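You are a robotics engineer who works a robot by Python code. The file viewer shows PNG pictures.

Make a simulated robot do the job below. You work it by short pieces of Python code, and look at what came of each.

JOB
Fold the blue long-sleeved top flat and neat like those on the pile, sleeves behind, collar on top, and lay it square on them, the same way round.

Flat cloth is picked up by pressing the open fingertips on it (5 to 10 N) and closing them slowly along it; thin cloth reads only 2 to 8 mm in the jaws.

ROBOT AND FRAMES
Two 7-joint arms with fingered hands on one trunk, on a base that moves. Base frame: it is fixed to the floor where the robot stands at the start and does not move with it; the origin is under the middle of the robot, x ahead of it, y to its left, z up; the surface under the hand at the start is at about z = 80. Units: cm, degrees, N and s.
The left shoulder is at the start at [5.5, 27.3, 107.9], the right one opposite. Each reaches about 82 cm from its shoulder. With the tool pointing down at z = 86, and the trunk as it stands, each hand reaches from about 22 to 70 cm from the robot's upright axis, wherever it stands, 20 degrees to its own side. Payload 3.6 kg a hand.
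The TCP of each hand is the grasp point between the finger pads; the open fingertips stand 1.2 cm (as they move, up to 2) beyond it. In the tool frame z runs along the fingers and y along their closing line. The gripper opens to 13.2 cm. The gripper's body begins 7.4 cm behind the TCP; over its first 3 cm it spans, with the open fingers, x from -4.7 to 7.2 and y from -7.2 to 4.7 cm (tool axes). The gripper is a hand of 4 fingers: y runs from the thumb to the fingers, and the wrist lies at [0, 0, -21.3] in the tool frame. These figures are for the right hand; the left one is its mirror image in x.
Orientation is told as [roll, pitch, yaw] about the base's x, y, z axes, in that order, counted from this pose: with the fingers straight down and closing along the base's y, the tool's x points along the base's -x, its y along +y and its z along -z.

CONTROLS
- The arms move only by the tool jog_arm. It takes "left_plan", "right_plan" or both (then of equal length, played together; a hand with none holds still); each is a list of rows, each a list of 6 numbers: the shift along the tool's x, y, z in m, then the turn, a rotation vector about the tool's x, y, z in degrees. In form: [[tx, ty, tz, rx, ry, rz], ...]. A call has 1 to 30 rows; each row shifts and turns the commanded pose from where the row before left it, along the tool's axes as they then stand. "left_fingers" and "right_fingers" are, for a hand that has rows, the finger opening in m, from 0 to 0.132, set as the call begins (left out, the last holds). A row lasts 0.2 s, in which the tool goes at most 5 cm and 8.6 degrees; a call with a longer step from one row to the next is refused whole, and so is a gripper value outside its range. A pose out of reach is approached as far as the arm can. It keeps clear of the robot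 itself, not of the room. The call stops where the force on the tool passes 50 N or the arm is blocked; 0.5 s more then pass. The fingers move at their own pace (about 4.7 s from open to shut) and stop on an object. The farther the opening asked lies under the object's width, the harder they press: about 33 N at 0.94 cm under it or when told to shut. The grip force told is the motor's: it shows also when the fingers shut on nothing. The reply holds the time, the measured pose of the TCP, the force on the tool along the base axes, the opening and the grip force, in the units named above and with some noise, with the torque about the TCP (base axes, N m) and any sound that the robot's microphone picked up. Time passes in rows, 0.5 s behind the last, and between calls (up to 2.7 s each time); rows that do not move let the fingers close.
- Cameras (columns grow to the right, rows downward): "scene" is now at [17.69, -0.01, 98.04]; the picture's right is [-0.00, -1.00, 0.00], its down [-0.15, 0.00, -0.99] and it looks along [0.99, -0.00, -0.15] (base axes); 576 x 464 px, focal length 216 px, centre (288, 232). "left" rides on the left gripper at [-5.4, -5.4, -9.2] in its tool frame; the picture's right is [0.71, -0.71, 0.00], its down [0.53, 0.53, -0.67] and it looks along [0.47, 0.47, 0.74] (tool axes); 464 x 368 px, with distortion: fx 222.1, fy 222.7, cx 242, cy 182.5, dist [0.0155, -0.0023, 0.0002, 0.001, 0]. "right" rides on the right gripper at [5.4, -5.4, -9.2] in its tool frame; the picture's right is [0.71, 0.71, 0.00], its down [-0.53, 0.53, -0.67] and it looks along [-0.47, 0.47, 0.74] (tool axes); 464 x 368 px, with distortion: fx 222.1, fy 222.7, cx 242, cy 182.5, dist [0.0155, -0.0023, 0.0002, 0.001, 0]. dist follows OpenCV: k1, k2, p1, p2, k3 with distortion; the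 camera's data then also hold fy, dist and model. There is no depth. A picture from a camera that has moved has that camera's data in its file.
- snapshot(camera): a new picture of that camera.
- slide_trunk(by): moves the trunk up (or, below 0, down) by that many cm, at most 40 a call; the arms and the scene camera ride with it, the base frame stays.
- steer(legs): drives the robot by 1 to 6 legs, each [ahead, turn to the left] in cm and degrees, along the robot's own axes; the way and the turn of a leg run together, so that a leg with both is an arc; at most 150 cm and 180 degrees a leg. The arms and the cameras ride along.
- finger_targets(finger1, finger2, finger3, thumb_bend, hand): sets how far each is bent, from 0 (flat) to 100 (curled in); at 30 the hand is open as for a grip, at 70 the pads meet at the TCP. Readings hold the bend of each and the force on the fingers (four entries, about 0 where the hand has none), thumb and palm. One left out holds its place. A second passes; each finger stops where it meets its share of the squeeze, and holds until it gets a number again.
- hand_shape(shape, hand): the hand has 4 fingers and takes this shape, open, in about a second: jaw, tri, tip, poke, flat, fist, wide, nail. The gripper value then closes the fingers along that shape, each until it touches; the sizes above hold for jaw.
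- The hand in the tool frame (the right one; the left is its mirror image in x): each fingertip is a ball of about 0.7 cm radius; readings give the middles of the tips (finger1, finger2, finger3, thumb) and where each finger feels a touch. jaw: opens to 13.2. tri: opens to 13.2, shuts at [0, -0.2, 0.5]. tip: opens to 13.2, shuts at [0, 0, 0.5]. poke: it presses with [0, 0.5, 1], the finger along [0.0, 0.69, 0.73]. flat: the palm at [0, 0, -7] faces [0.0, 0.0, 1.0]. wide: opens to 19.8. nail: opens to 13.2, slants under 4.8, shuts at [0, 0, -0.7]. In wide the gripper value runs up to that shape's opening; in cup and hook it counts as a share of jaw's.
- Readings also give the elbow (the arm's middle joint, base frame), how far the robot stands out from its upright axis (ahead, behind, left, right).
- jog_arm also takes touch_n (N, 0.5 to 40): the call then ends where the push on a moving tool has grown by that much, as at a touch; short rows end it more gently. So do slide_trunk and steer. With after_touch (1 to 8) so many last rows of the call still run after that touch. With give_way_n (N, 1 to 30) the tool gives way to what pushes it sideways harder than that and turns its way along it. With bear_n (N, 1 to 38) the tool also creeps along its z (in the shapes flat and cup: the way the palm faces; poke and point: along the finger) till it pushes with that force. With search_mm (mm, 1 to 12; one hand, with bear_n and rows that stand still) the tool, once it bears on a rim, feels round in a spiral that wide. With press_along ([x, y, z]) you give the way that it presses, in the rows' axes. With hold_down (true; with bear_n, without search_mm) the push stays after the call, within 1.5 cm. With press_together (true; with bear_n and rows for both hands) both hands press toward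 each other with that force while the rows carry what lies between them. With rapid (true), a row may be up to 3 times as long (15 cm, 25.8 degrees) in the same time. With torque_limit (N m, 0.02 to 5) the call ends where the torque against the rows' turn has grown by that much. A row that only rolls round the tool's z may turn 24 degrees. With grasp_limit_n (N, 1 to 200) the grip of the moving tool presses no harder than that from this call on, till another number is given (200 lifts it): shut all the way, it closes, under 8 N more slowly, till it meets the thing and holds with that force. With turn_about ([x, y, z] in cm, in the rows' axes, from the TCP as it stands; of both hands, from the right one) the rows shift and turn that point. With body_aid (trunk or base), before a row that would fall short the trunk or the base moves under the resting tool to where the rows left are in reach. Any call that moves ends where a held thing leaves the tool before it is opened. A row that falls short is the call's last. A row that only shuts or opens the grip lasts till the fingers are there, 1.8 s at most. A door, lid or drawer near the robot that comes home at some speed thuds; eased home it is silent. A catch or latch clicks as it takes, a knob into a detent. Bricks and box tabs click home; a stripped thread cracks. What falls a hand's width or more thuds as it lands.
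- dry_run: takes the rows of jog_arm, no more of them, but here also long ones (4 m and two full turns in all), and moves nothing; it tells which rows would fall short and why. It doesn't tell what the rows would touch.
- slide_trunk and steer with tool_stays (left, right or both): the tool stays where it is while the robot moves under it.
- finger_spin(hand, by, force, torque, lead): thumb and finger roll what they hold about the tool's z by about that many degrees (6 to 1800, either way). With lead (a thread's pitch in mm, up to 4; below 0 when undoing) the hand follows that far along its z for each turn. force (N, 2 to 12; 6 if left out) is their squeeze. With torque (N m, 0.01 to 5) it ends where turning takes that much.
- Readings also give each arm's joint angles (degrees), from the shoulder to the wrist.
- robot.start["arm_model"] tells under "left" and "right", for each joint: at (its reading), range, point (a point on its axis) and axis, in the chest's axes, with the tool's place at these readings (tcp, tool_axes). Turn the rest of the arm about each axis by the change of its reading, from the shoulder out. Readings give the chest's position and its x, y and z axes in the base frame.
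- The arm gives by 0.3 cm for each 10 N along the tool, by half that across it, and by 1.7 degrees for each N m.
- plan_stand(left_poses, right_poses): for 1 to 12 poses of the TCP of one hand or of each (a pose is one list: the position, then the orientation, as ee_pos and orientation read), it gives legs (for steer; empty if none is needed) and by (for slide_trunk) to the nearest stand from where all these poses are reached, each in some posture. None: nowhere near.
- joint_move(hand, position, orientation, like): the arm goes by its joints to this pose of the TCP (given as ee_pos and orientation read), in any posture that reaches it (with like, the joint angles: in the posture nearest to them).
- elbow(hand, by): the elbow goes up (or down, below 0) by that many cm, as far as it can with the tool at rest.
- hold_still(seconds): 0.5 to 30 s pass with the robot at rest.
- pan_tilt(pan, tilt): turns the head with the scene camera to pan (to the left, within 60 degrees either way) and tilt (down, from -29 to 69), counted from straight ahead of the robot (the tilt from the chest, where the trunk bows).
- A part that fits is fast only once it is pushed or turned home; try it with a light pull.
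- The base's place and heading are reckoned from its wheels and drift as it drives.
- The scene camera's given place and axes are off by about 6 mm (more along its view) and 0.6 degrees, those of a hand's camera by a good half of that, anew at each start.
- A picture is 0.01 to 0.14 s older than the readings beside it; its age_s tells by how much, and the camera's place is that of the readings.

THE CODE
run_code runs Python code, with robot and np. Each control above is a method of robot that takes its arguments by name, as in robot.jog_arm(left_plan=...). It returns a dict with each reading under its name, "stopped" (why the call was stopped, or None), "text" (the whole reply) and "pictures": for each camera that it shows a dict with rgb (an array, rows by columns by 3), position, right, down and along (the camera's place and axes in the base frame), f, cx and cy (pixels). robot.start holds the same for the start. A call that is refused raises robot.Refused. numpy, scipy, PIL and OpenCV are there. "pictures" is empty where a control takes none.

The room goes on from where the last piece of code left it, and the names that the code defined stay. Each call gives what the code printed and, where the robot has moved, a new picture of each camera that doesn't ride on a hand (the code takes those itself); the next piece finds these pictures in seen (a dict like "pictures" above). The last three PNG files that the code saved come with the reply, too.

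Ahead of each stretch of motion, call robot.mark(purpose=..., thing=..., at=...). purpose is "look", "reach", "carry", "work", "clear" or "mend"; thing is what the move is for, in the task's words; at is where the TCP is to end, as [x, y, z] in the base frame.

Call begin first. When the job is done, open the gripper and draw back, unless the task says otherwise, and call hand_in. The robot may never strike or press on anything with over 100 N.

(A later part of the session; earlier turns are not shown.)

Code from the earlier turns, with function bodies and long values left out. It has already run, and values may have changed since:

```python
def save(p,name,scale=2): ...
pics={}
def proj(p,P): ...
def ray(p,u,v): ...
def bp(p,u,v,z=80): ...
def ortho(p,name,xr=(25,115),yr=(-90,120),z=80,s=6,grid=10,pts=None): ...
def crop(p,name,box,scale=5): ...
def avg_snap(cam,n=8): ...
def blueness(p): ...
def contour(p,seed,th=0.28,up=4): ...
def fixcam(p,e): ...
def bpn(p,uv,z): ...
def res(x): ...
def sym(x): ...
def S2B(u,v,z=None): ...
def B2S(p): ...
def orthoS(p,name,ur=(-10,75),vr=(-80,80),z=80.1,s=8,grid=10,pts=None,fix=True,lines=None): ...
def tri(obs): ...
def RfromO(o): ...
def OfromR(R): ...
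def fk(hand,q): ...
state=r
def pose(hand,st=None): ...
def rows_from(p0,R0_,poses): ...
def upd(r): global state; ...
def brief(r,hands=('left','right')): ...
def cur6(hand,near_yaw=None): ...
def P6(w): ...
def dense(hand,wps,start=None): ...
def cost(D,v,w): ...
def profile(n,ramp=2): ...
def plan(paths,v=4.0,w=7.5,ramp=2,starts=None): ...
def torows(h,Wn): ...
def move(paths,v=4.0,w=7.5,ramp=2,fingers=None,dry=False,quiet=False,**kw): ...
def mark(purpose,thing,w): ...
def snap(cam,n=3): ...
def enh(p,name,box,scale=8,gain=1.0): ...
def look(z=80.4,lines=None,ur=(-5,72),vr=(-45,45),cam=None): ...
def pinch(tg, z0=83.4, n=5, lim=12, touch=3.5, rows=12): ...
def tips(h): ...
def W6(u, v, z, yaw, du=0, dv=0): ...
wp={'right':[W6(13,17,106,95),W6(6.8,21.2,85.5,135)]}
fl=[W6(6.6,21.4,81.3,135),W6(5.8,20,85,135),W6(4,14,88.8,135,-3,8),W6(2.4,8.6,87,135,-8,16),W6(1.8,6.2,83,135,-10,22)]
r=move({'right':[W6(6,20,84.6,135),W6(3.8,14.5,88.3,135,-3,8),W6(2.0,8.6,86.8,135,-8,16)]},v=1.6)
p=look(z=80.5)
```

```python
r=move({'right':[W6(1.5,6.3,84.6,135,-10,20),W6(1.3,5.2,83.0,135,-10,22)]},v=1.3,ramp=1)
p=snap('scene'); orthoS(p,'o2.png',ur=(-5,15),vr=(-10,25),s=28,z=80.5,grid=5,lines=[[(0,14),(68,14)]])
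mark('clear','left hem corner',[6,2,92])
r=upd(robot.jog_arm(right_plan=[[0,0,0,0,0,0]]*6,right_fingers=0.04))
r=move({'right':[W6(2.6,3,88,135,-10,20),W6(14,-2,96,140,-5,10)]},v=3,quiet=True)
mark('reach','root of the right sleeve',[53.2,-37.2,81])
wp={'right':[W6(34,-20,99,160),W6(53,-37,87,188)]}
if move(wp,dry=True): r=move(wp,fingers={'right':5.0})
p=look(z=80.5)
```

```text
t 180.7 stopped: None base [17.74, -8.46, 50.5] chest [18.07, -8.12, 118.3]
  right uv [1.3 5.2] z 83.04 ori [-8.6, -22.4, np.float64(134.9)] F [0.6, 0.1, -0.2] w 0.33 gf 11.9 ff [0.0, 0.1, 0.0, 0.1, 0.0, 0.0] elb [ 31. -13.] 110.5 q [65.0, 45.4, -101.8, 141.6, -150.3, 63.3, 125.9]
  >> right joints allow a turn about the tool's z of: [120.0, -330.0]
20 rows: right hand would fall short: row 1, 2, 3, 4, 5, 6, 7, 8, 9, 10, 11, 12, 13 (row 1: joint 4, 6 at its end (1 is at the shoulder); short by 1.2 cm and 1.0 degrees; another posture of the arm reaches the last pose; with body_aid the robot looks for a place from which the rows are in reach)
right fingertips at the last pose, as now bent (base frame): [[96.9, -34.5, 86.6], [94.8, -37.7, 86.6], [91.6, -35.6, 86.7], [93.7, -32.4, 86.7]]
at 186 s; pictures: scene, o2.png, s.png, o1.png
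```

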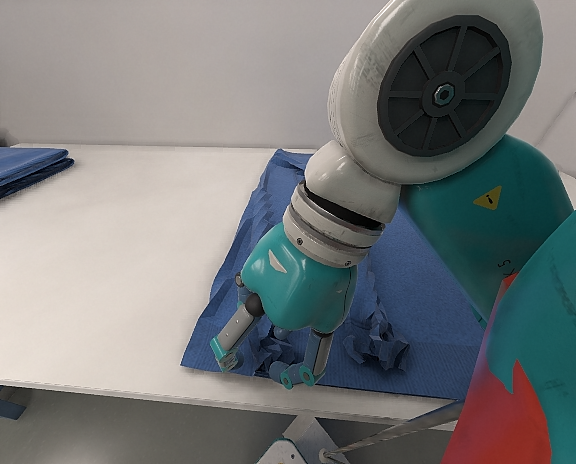

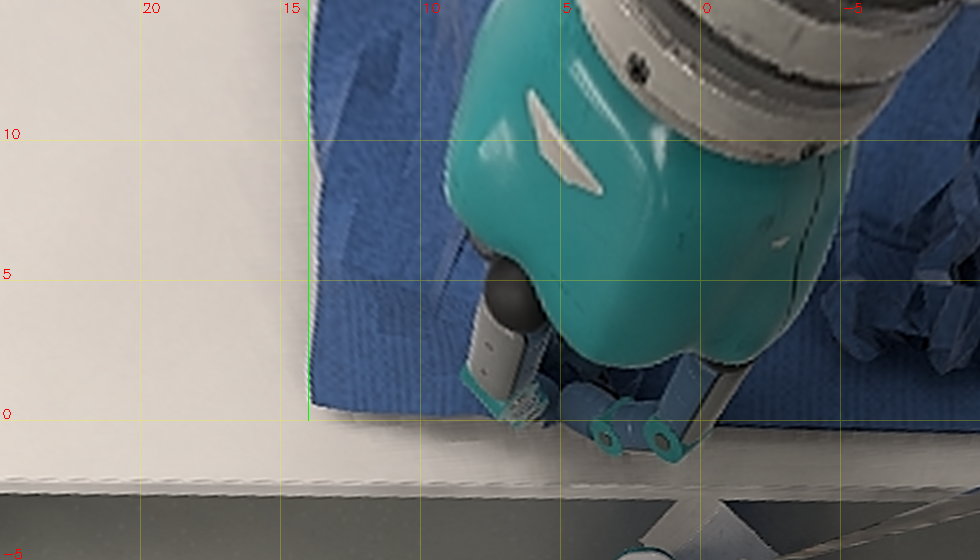

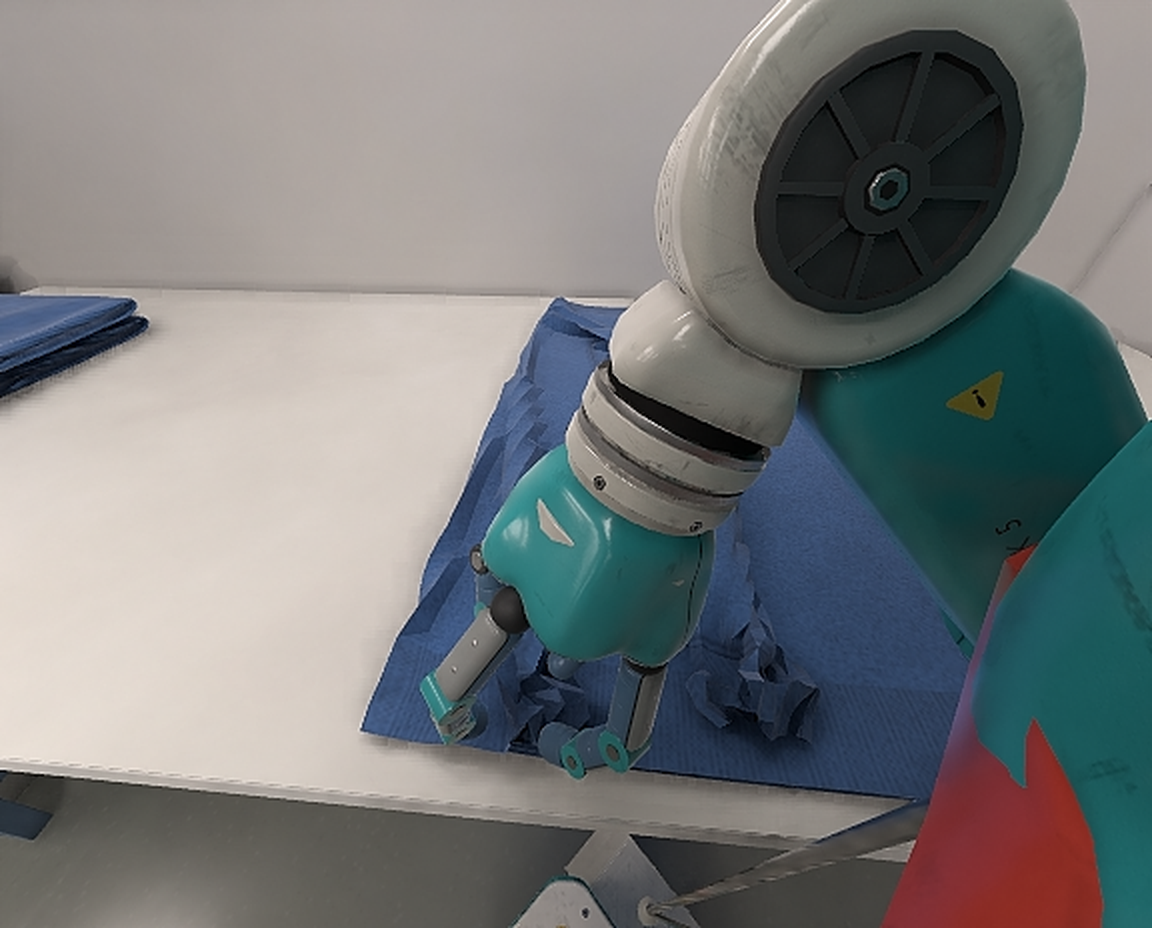

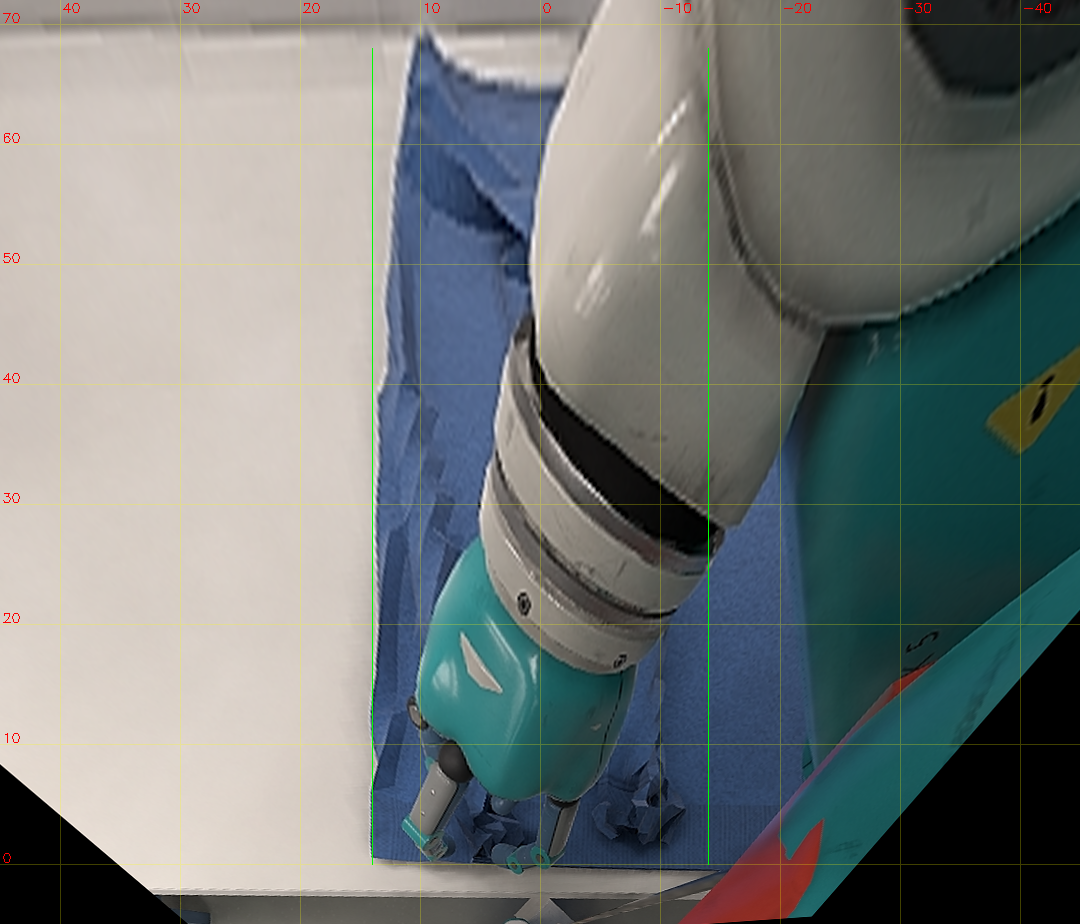

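```python
brief(state,('right',))
for wp in [{'right':[W6(6,8,91,135,-8,12),W6(20,10,96,140,0,5),W6(38,-8,96,160),W6(48,-28,93,180),W6(53,-37,87,188)]},
           {'right':[W6(10,8,90,135,-8,15),W6(28,8,93,140,-5,10),W6(42,-8,94,160),W6(50,-28,92,180),W6(53,-37,87,188)]}]:
    move(wp,dry=True)
```

```text
t 186.3 stopped: None base [17.74, -8.46, 50.5] chest [18.13, -8.14, 118.33]
  right uv [1.9 4.2] z 85.61 ori [-7.6, -21.7, np.float64(135.1)] F [-0.4, -0.6, -0.4] w 3.98 gf 0.1 ff [0.0, 0.0, 0.0, 0.0, 0.0, 0.0] elb [  1. -26.] 87.21 q [-6.3, 6.0, -31.8, 143.9, -163.1, 115.1, 43.6]
  >> right hand out of reach, approached as far as the arm can: row 3 (row 3: joint 4, 5, 6 at its end (1 is at the shoulder); short by 3.1 cm and 1.0 degrees)
  >> right joints allow a turn about the tool's z of: [0.0, -220.0]
23 rows: every row is in reach
23 rows: every row is in reach
at 186 s; pictures: scene
```

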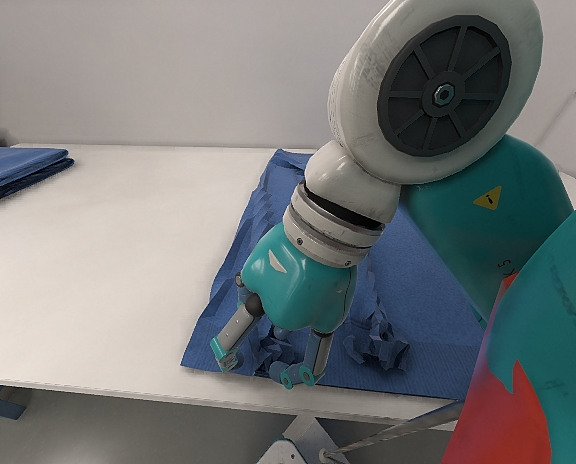

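```python
mark('mend','raise the right elbow clear of the table',[20,10,94])
r=move({'right':[W6(6,8,90.5,135,-8,16),W6(20,10,94,140,-3,10)]},v=2.6)
r=upd(robot.elbow(hand='right',by=float(np.clip(122-r['right_elbow'][2],1,35)))); brief(r,('right',))
p=look(z=80.5)
```

```text
t 188.9 stopped: None base [17.74, -8.46, 50.5] chest [18.08, -8.14, 118.36]
  right uv [20. 10.] z 94.05 ori [-5.8, -8.8, np.float64(139.9)] F [-0.6, -0.5, 0.1] w 3.98 gf 0.1 ff [0.0, 0.1, 0.0, 0.1, 0.0, 0.0] elb [ 30. -20.] 106.01 q [45.5, 48.5, -38.7, 121.6, -109.7, 99.8, 64.8]
  >> right joints allow a turn about the tool's z of: [110.0, -240.0]
t 190.6 stopped: None base [17.74, -8.46, 50.5] chest [18.08, -8.15, 118.22]
  right uv [20. 10.] z 94.05 ori [-5.9, -8.6, np.float64(140.1)] F [-0.6, -0.3, 0.2] w 3.98 gf 0.0 ff [0.1, 0.0, 0.0, 0.0, 0.0, 0.0] elb [ 33. -19.] 121.19 q [77.5, 64.5, -80.2, 122.6, -96.2, 68.2, 72.1]
at 191 s; pictures: scene, s.png, o1.png
```

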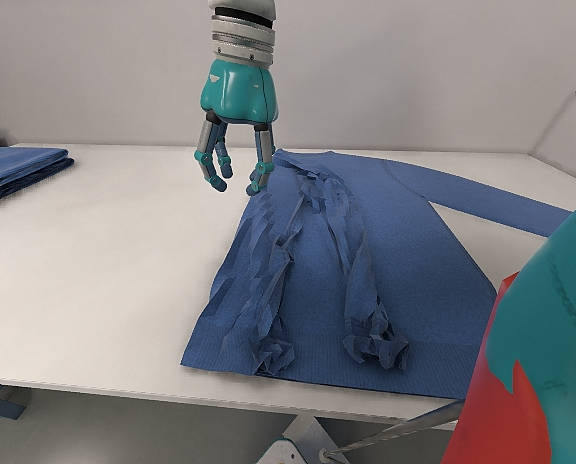

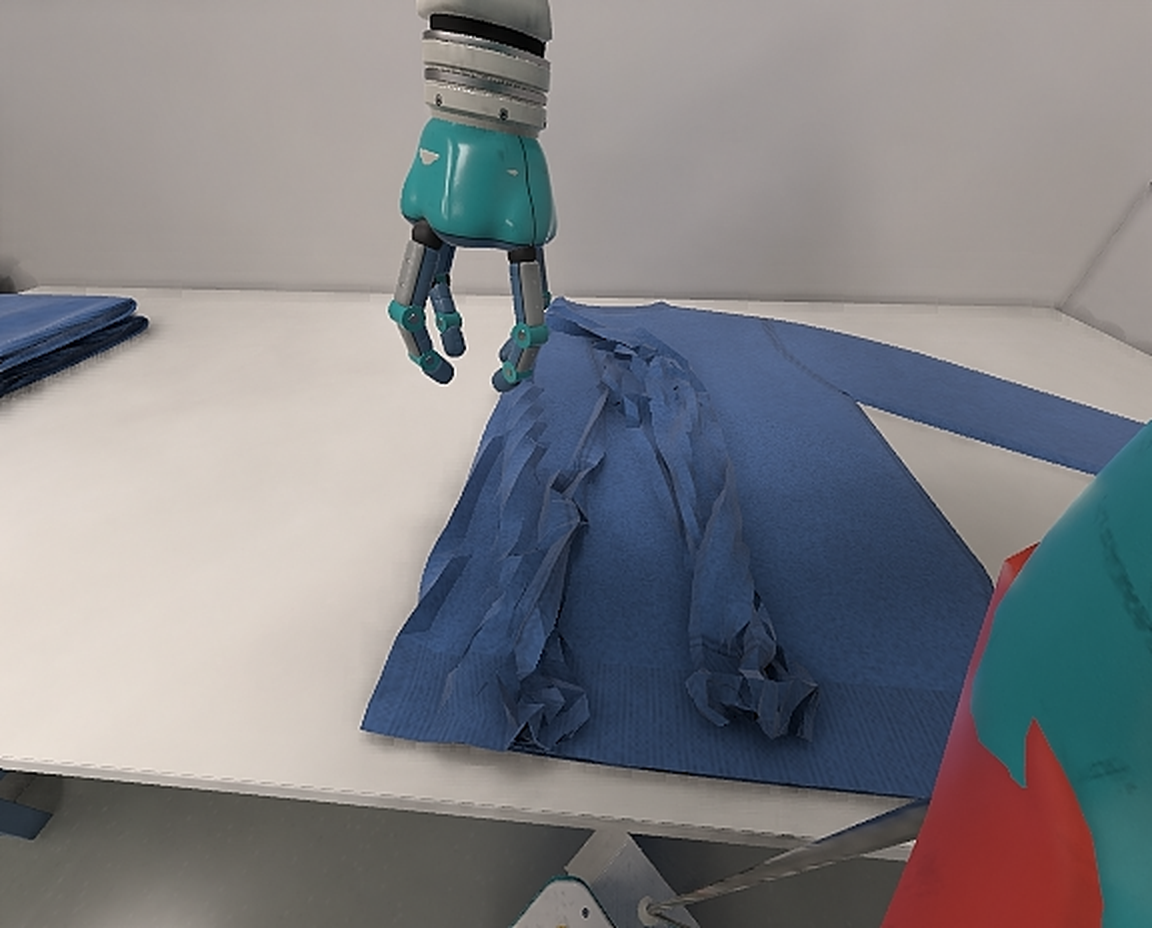

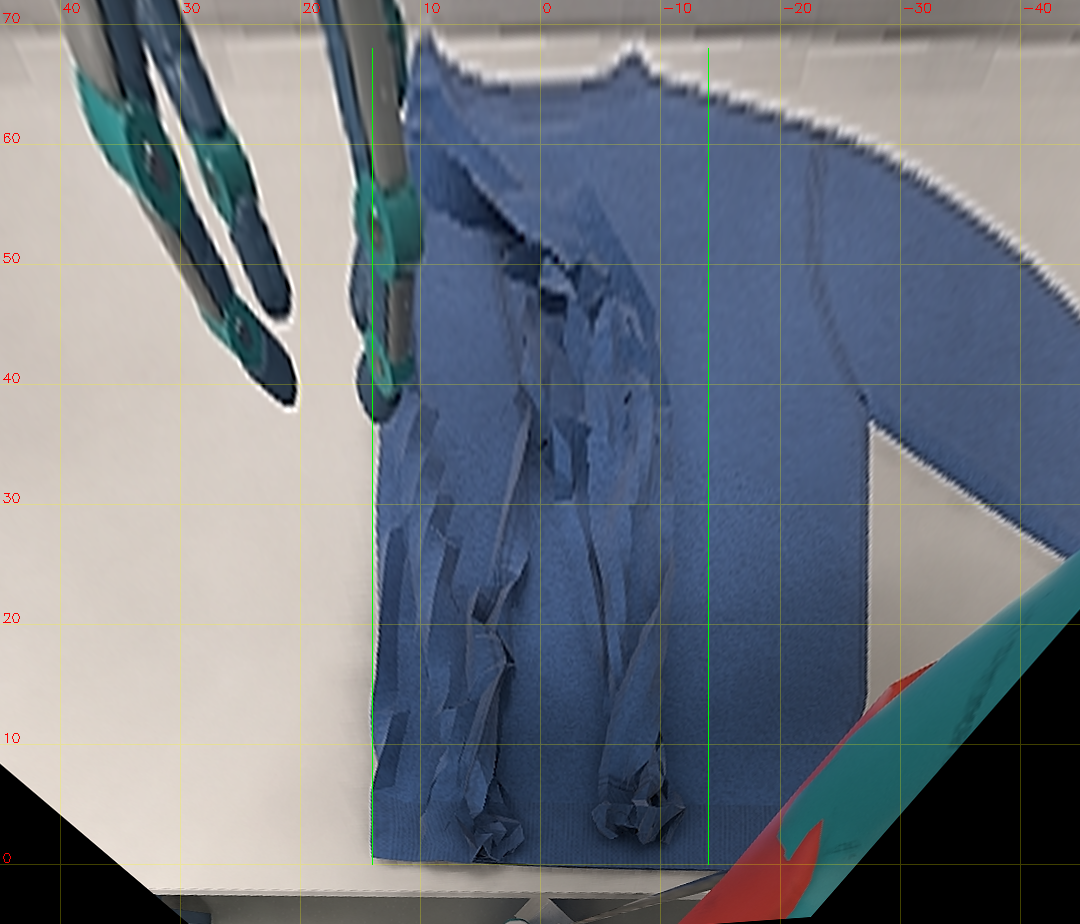

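```python
mark('reach','root of the right sleeve',[53.4,-37.3,81])
wp={'right':[W6(38,-8,96,160),W6(49,-28,92,180),W6(53.2,-37.1,85.5,188)]}
fl=[W6(53.4,-37.3,81.3,188),W6(54,-33,92,192),W6(54.5,-24,99,200),W6(54.5,-14,101,210),W6(54.5,-3,98,220,5,3),W6(54,5,90,226,12,7),W6(54,7.5,84,226,16,9)]
if move({'right':wp['right']+fl},v=3,dry=True):
    r=move(wp,fingers={'right':5.0})
    pl=snap('right'); orthoS(pl,'o2.png',ur=(40,66),vr=(-52,-22),s=28,z=80.3,grid=5,pts=tips('right')); save(pl,'right.png')
```

```text
45 rows: every row is in reach
t 194.7 stopped: None base [17.74, -8.46, 50.5] chest [18.06, -8.15, 118.32]
  right uv [ 53.1 -37.2] z 85.6 ori [-0.1, 0.0, np.float64(-172.0)] F [-0.5, -0.1, 0.5] w 4.95 gf 0.0 ff [0.0, 0.1, 0.1, 0.0, 0.0, 0.0] elb [ 28. -38.] 121.69 q [46.5, 95.7, -93.1, 58.6, -50.5, 55.8, -91.0]
  >> right joints allow a turn about the tool's z of: [270.0, -80.0]
at 195 s; pictures: scene, o2.png, right.png
```

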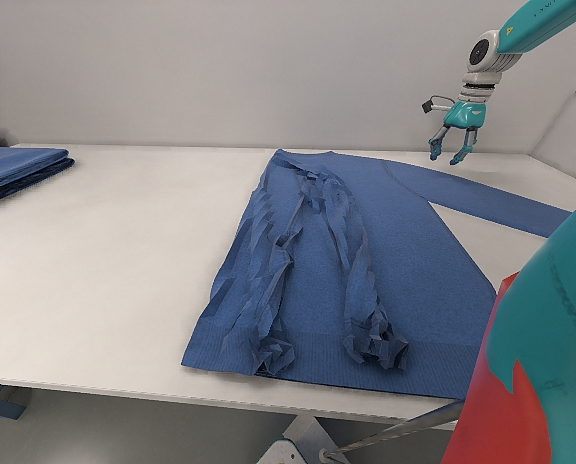

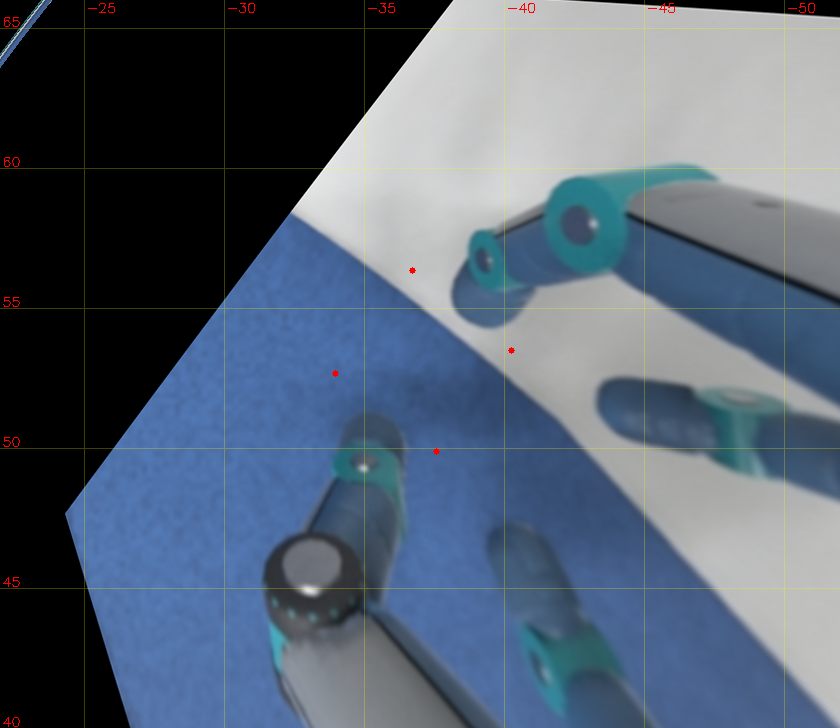

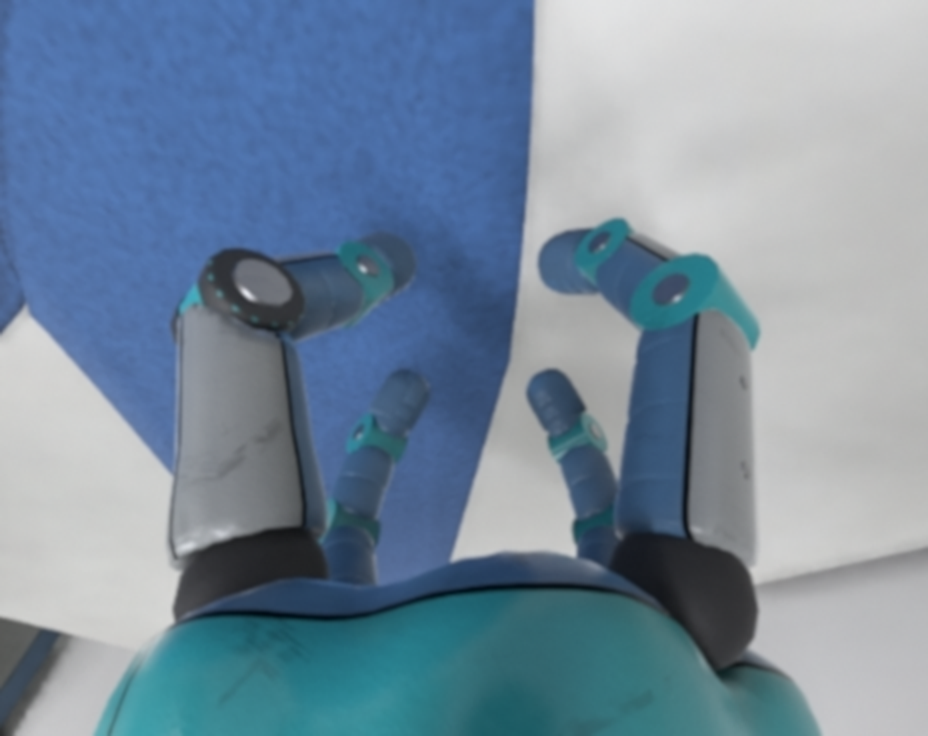

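```python
r=pinch({'right':[53.4,-37.3,188]},z0=82.5,n=6,lim=10)
save(snap('right'),'c1.png')
mark('work','fold the right side of the top in',[54,7.5,84])
r=move({'right':[W6(53.5,-36.5,85,188),W6(54,-32.5,92.5,192),W6(54.5,-24,98.5,200),W6(54.5,-14,100.3,210),W6(54.5,-4,97.5,219,5,3)]},v=2.3)
p=look(z=80.5)
```

```text
touch [('right', 81.87, [-1.1, -0.6, 1.8])] stopped in row 4 (right hand): the force on the tool changed by as much as was asked; the commanded pose now lies on the row's line, as far along as the tool got
t 203.6 stopped: None base [17.74, -8.46, 50.5] chest [17.98, -8.13, 118.34]
  right uv [ 53.4 -37.3] z 82.17 ori [0.3, 0.0, np.float64(-172.0)] F [-1.3, 0.4, 5.9] w 0.0 gf 10.1 ff [0.0, 0.0, 0.0, 0.1, 0.0, 0.1] elb [ 29. -37.] 118.99 q [42.7, 90.3, -92.4, 52.8, -48.3, 53.9, -93.3]
  >> right joints allow a turn about the tool's z of: [280.0, -80.0]
[[0.53, -0.04, 0.91], [-0.02, 0.58, 1.02], [-0.63, 0.02, 0.89], [-0.08, -0.6, 0.69]] [66.0, 65.0, 68.0, 70.0]
t 208.2 stopped: None base [17.74, -8.46, 50.5] chest [18.07, -8.11, 118.33]
  right uv [54.5 -4. ] z 97.26 ori [0.7, 5.9, np.float64(-141.2)] F [-0.2, -0.3, 0.4] w 0.05 gf 3.1 ff [0.0, 0.1, 0.0, 0.0, 0.0, 0.0] elb [ 33. -26.] 123.0 q [75.6, 76.3, -82.2, 66.3, -79.8, 74.4, -77.1]
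  >> right joints allow a turn about the tool's z of: [250.0, -90.0]
at 208 s; pictures: scene, c1.png, s.png, o1.png
```

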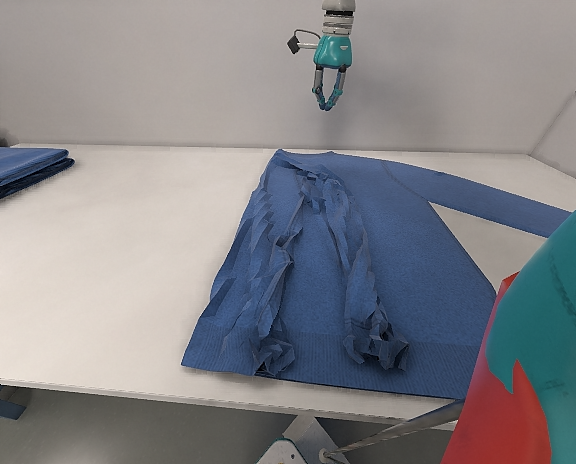

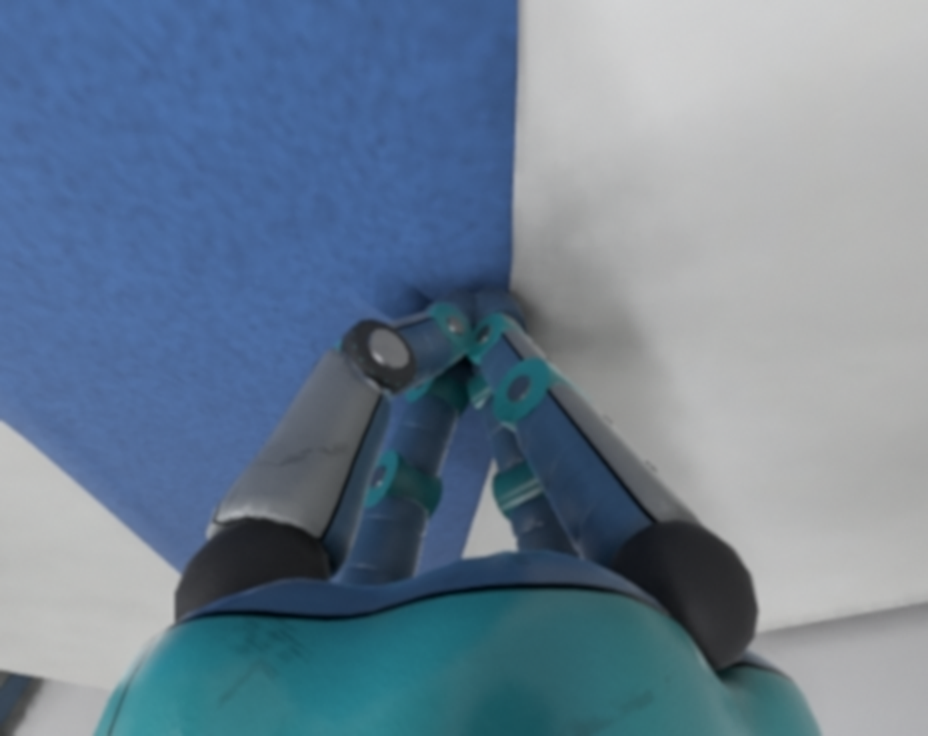

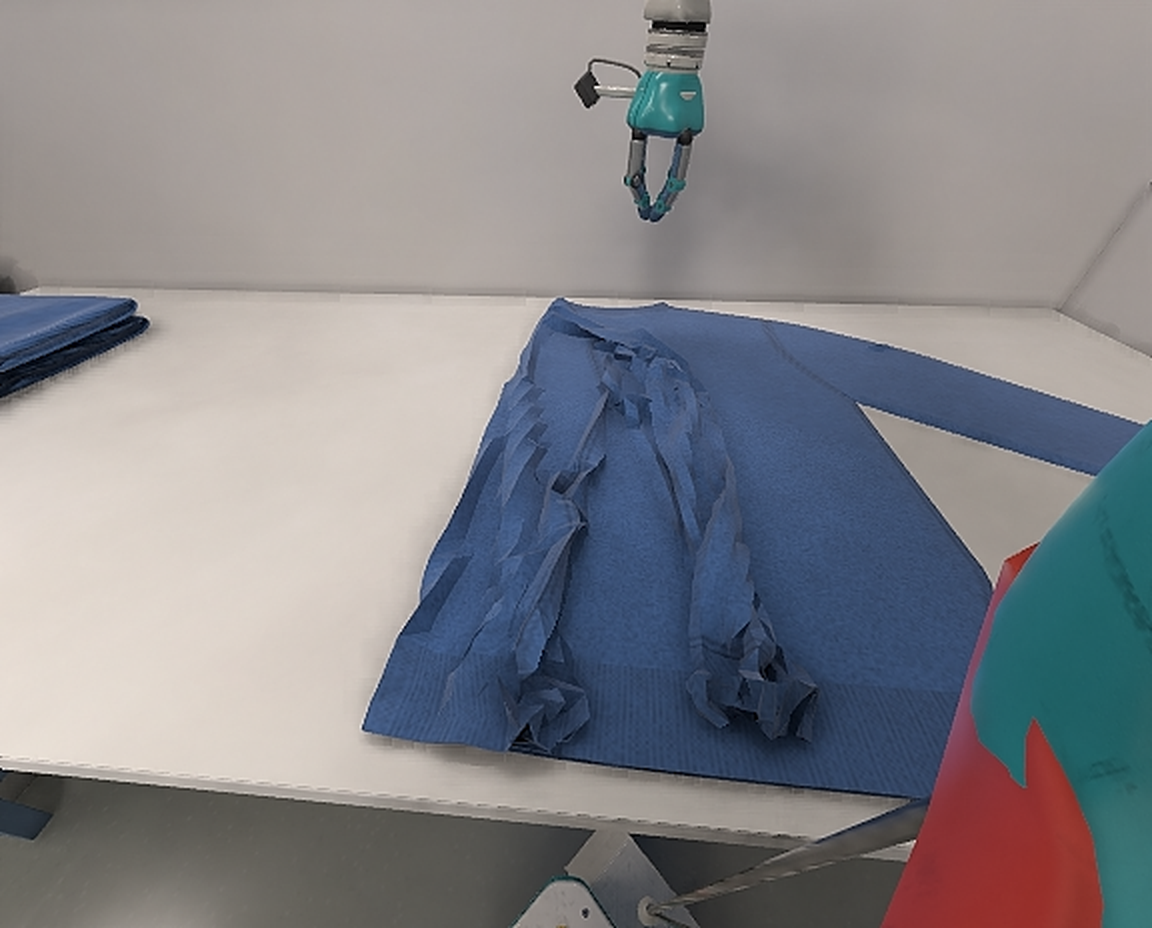

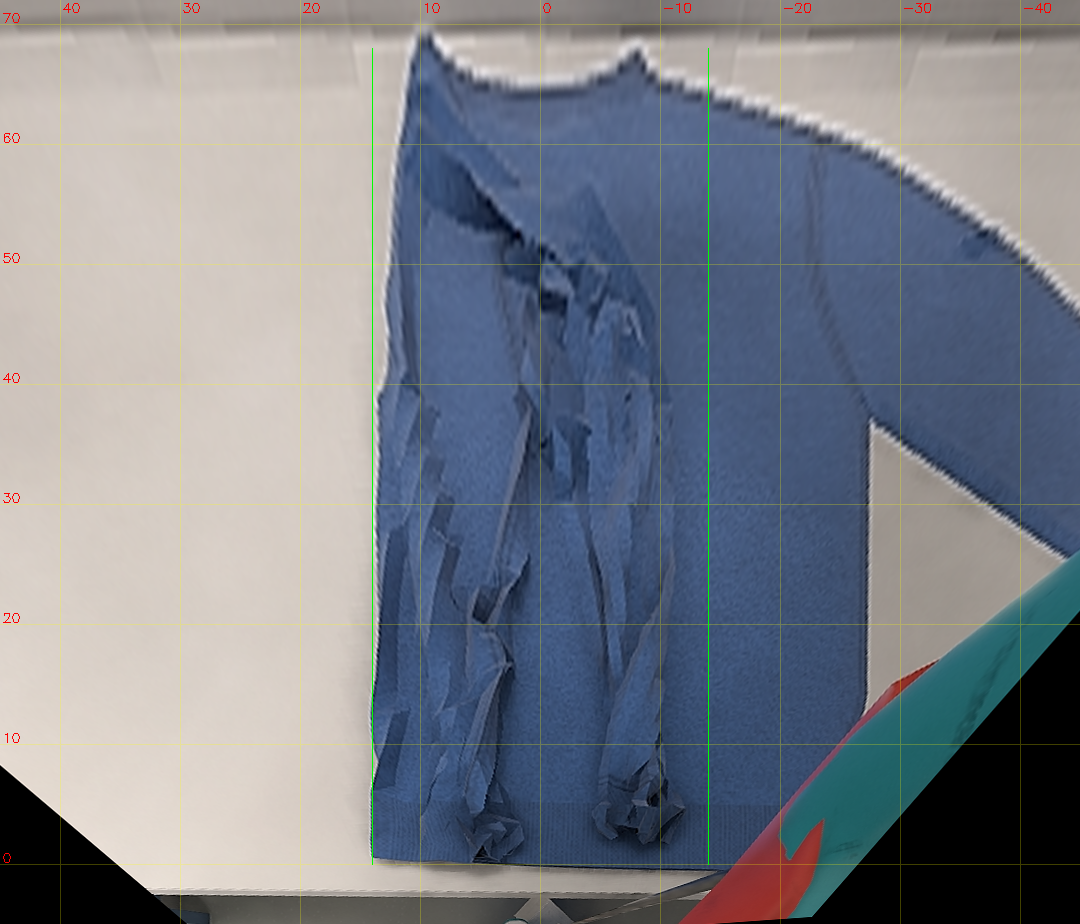

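```python
mark('mend','root of the right sleeve, missed by the first pinch',[53,-36.7,81])
r=move({'right':[W6(54,-22,94,202),W6(53,-35.5,87,190),W6(52.9,-36.6,83.0,188)]},v=3.2,fingers={'right':7.0},quiet=True)
r=pinch({'right':[52.9,-36.6,188]},z0=None,n=8,lim=12,rows=15)
save(snap('right'),'right.png')
```

```text
touch [('right', 81.85, [-0.6, -0.6, 1.5])] stopped in row 6 (right hand): the force on the tool changed by as much as was asked; the commanded pose now lies on the row's line, as far along as the tool got
t 219.4 stopped: None base [17.74, -8.46, 50.5] chest [17.95, -8.15, 118.25]
  right uv [ 53.  -36.8] z 82.06 ori [0.2, 0.0, np.float64(-171.8)] F [-1.8, -2.4, 7.7] w 1.57 gf 12.0 ff [0.0, 0.0, 0.1, 0.0, 0.1, 0.1] elb [ 29. -37.] 119.09 q [41.7, 91.1, -90.5, 55.1, -50.2, 53.4, -91.6]
  >> right joints allow a turn about the tool's z of: [280.0, -80.0]
[[0.51, -0.04, 0.88], [0.02, 0.35, 0.9], [-1.18, 0.05, -0.09], [0.06, -1.03, 0.02]] [66.0, 67.0, 70.0, 63.0]
at 219 s; pictures: scene, right.png
```

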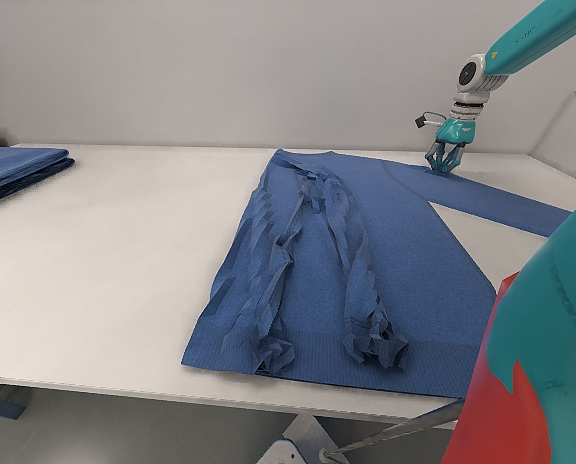

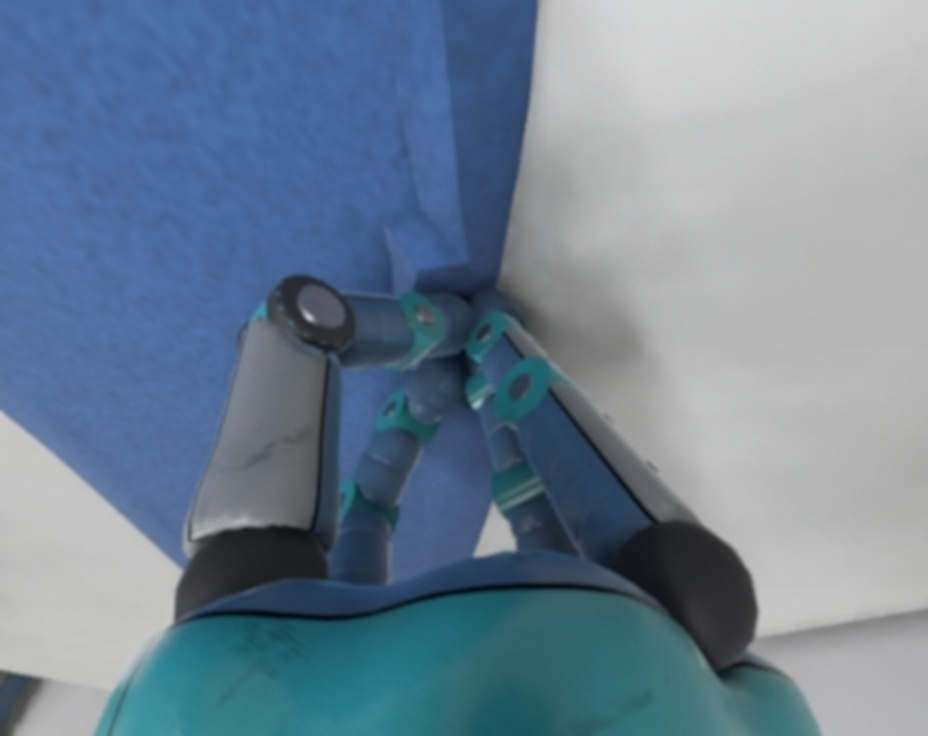

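```python
r=move({'right':[W6(53.1,-36.2,86,188)]},v=1.2,ramp=1); print(r['right_fingertips'],r['right_bend'])
save(snap('right'),'right.png'); crop(snap('scene'),'c1.png',(380,110,520,210),7)
```

```text
t 220.4 stopped: stopped in row 4 (right hand): the held thing left the tool; the commanded pose is now the measured one base [17.74, -8.46, 50.5] chest [18.02, -8.15, 118.24]
  right uv [ 53.  -36.2] z 84.62 ori [0.1, -0.2, np.float64(-171.7)] F [-0.5, -0.2, 0.2] w 1.35 gf 0.1 ff [0.1, 0.1, 0.0, 0.0, 0.0, 0.1] elb [ 28. -38.] 120.91 q [44.5, 94.5, -90.1, 59.1, -52.9, 55.6, -89.0]
  >> right joints allow a turn about the tool's z of: [270.0, -80.0]
  >> stopped in row 4 (right hand): the held thing left the tool; the commanded pose is now the measured one
[[0.85, 0.04, 1.12], [0.0, -0.51, 0.44], [-1.82, -0.04, 0.32], [0.03, -1.66, 0.42]] [65.0, 73.0, 64.0, 63.0]
at 221 s; pictures: scene, right.png, c1.png
```

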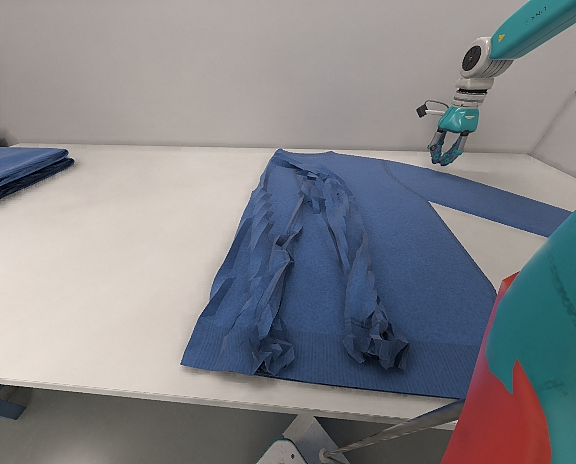

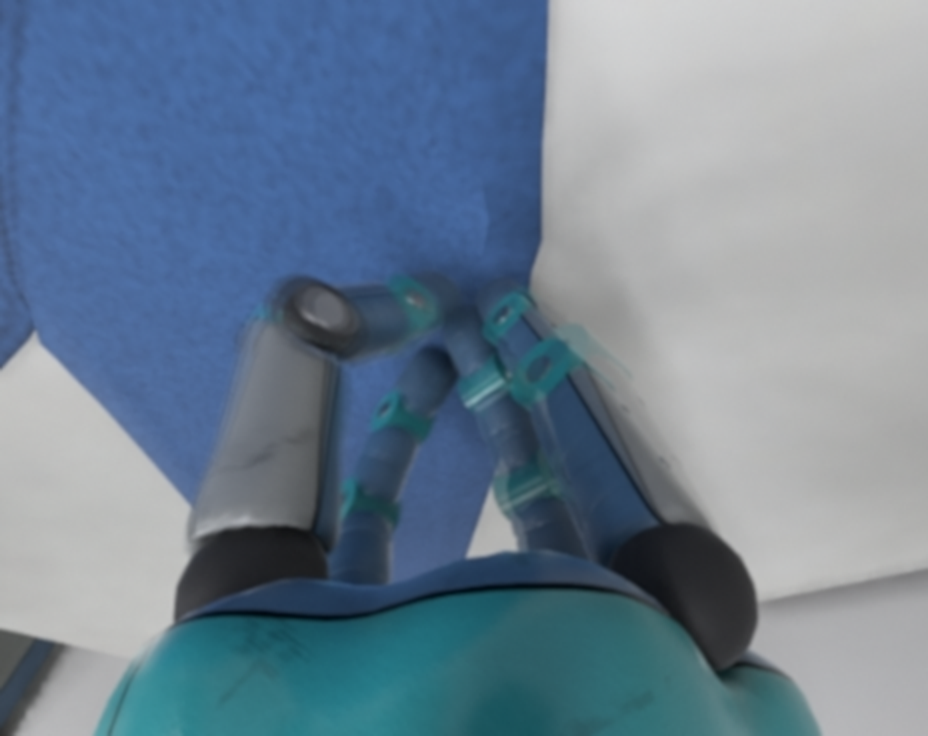

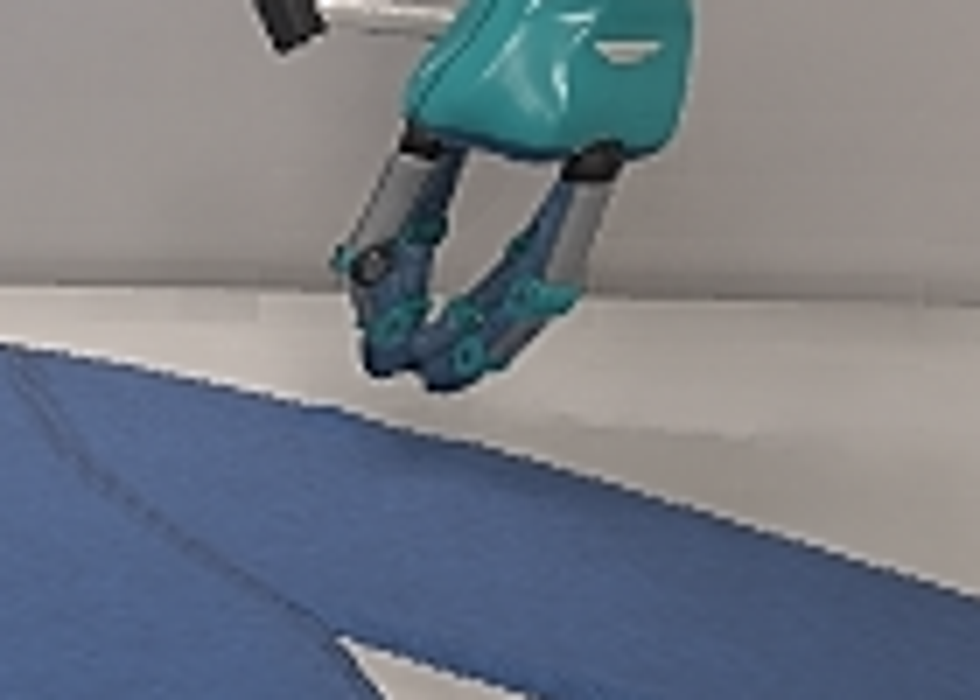

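```python
mark('mend','root of the right sleeve, all tips on the cloth',[52.8,-34.2,81])
r=upd(robot.jog_arm(right_plan=torows('right',[W6(53,-35.8+0.2*i,84.6,188) for i in range(1,9)]),right_fingers=0.056))
r=move({'right':[W6(52.8,-34.2,82.8,188)]},v=1,ramp=1,quiet=True); print(r['right_fingertips'])
pl=snap('right'); orthoS(pl,'o2.png',ur=(40,66),vr=(-50,-20),s=28,z=80.3,grid=5,pts=tips('right'))
r=pinch({'right':[52.8,-34.2,188]},z0=None,n=7,lim=12,rows=13)
save(snap('right'),'right.png')
```

```text
[[3.39, -0.09, 0.43], [-0.06, 3.44, 0.47], [-3.43, -0.04, 0.54], [-0.07, -3.55, 0.57]]
touch [('right', 81.88, [0.0, -0.1, 1.7])] stopped in row 5 (right hand): the force on the tool changed by as much as was asked; the commanded pose now lies on the row's line, as far along as the tool got
t 230.8 stopped: None base [17.74, -8.46, 50.5] chest [17.98, -8.15, 118.24]
  right uv [ 52.9 -34.1] z 81.92 ori [-0.3, 0.5, np.float64(-172.3)] F [-0.4, -0.4, 6.9] w 0.55 gf 12.4 ff [0.0, 0.0, 0.0, 0.1, 0.0, 0.0] elb [ 29. -37.] 119.41 q [43.3, 91.2, -89.6, 59.3, -54.0, 52.2, -85.7]
  >> right joints allow a turn about the tool's z of: [270.0, -90.0]
[[1.18, -0.02, 0.6], [0.01, 0.83, 0.61], [-1.28, -0.04, 0.08], [0.0, -0.59, 0.6]] [67.0, 69.0, 69.0, 70.0]
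at 231 s; pictures: scene, o2.png, right.png
```

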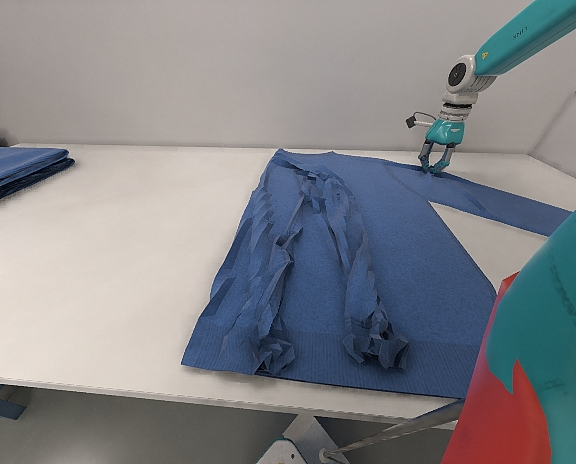

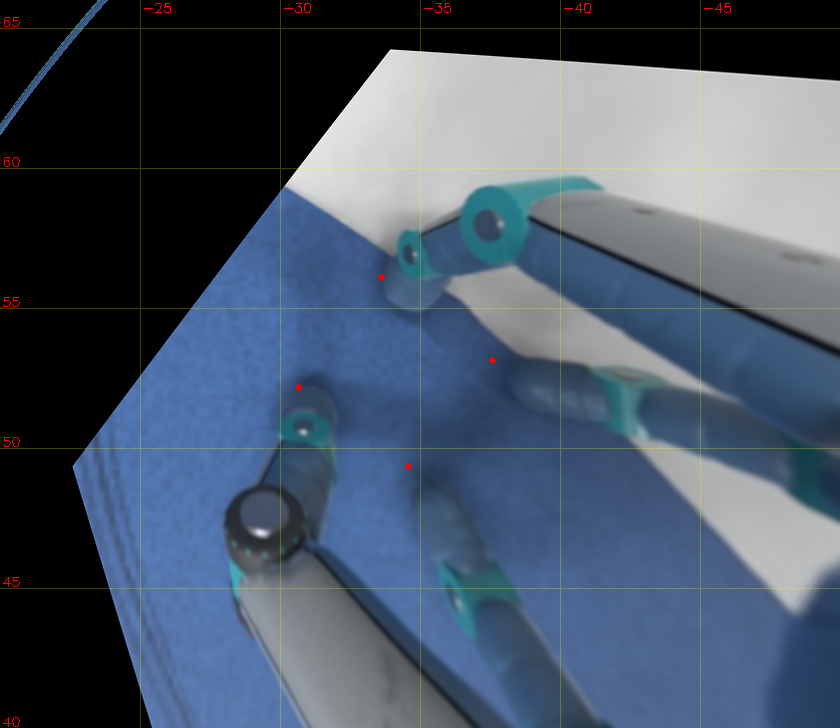

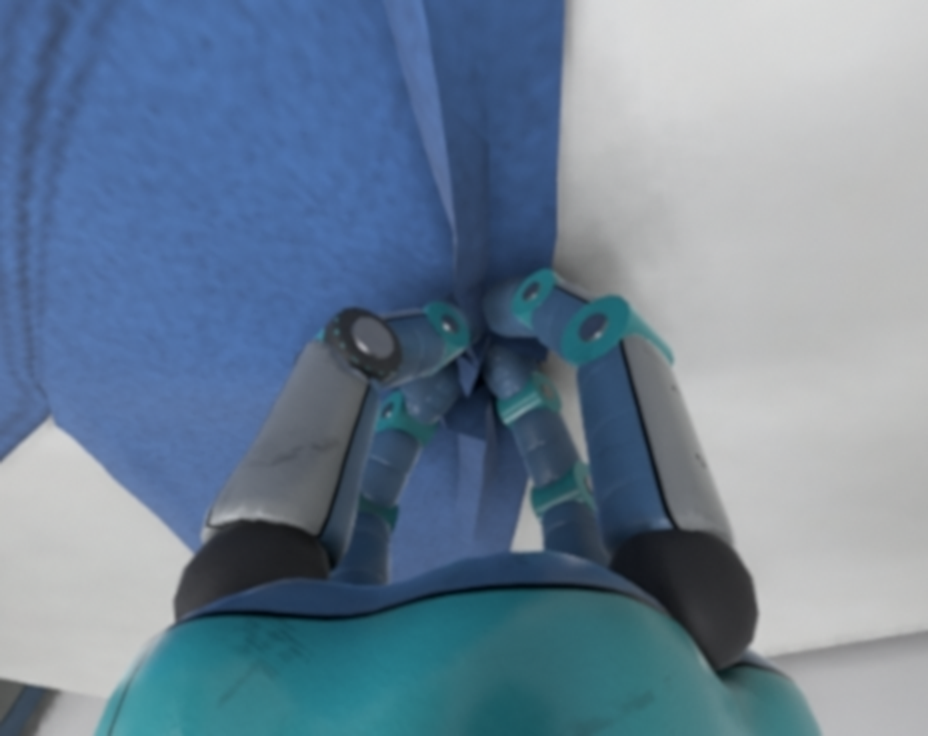

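```python
mark('work','fold the right side of the top in',[54,4,84])
r=move({'right':[W6(53.3,-33,85.5,188),W6(54,-29,91.5,192),W6(54.3,-22,96.2,200),W6(54.5,-14,97.6,210),W6(54.5,-5.5,95,219,5,3)]},v=2.1)
p=look(z=80.5,cam='right')
```

```text
t 235.5 stopped: None base [17.74, -8.46, 50.5] chest [18.06, -8.15, 118.21]
  right uv [54.4 -5.5] z 94.49 ori [0.6, 5.6, np.float64(-140.7)] F [-0.4, -0.5, 0.3] w 0.4 gf 11.4 ff [0.0, 0.0, 0.0, 0.0, 0.0, 0.0] elb [ 32. -27.] 121.9 q [72.0, 77.2, -82.0, 67.3, -79.8, 71.4, -78.4]
  >> right joints allow a turn about the tool's z of: [250.0, -90.0]
at 237 s; pictures: scene, s.png, o1.png, right.png
```

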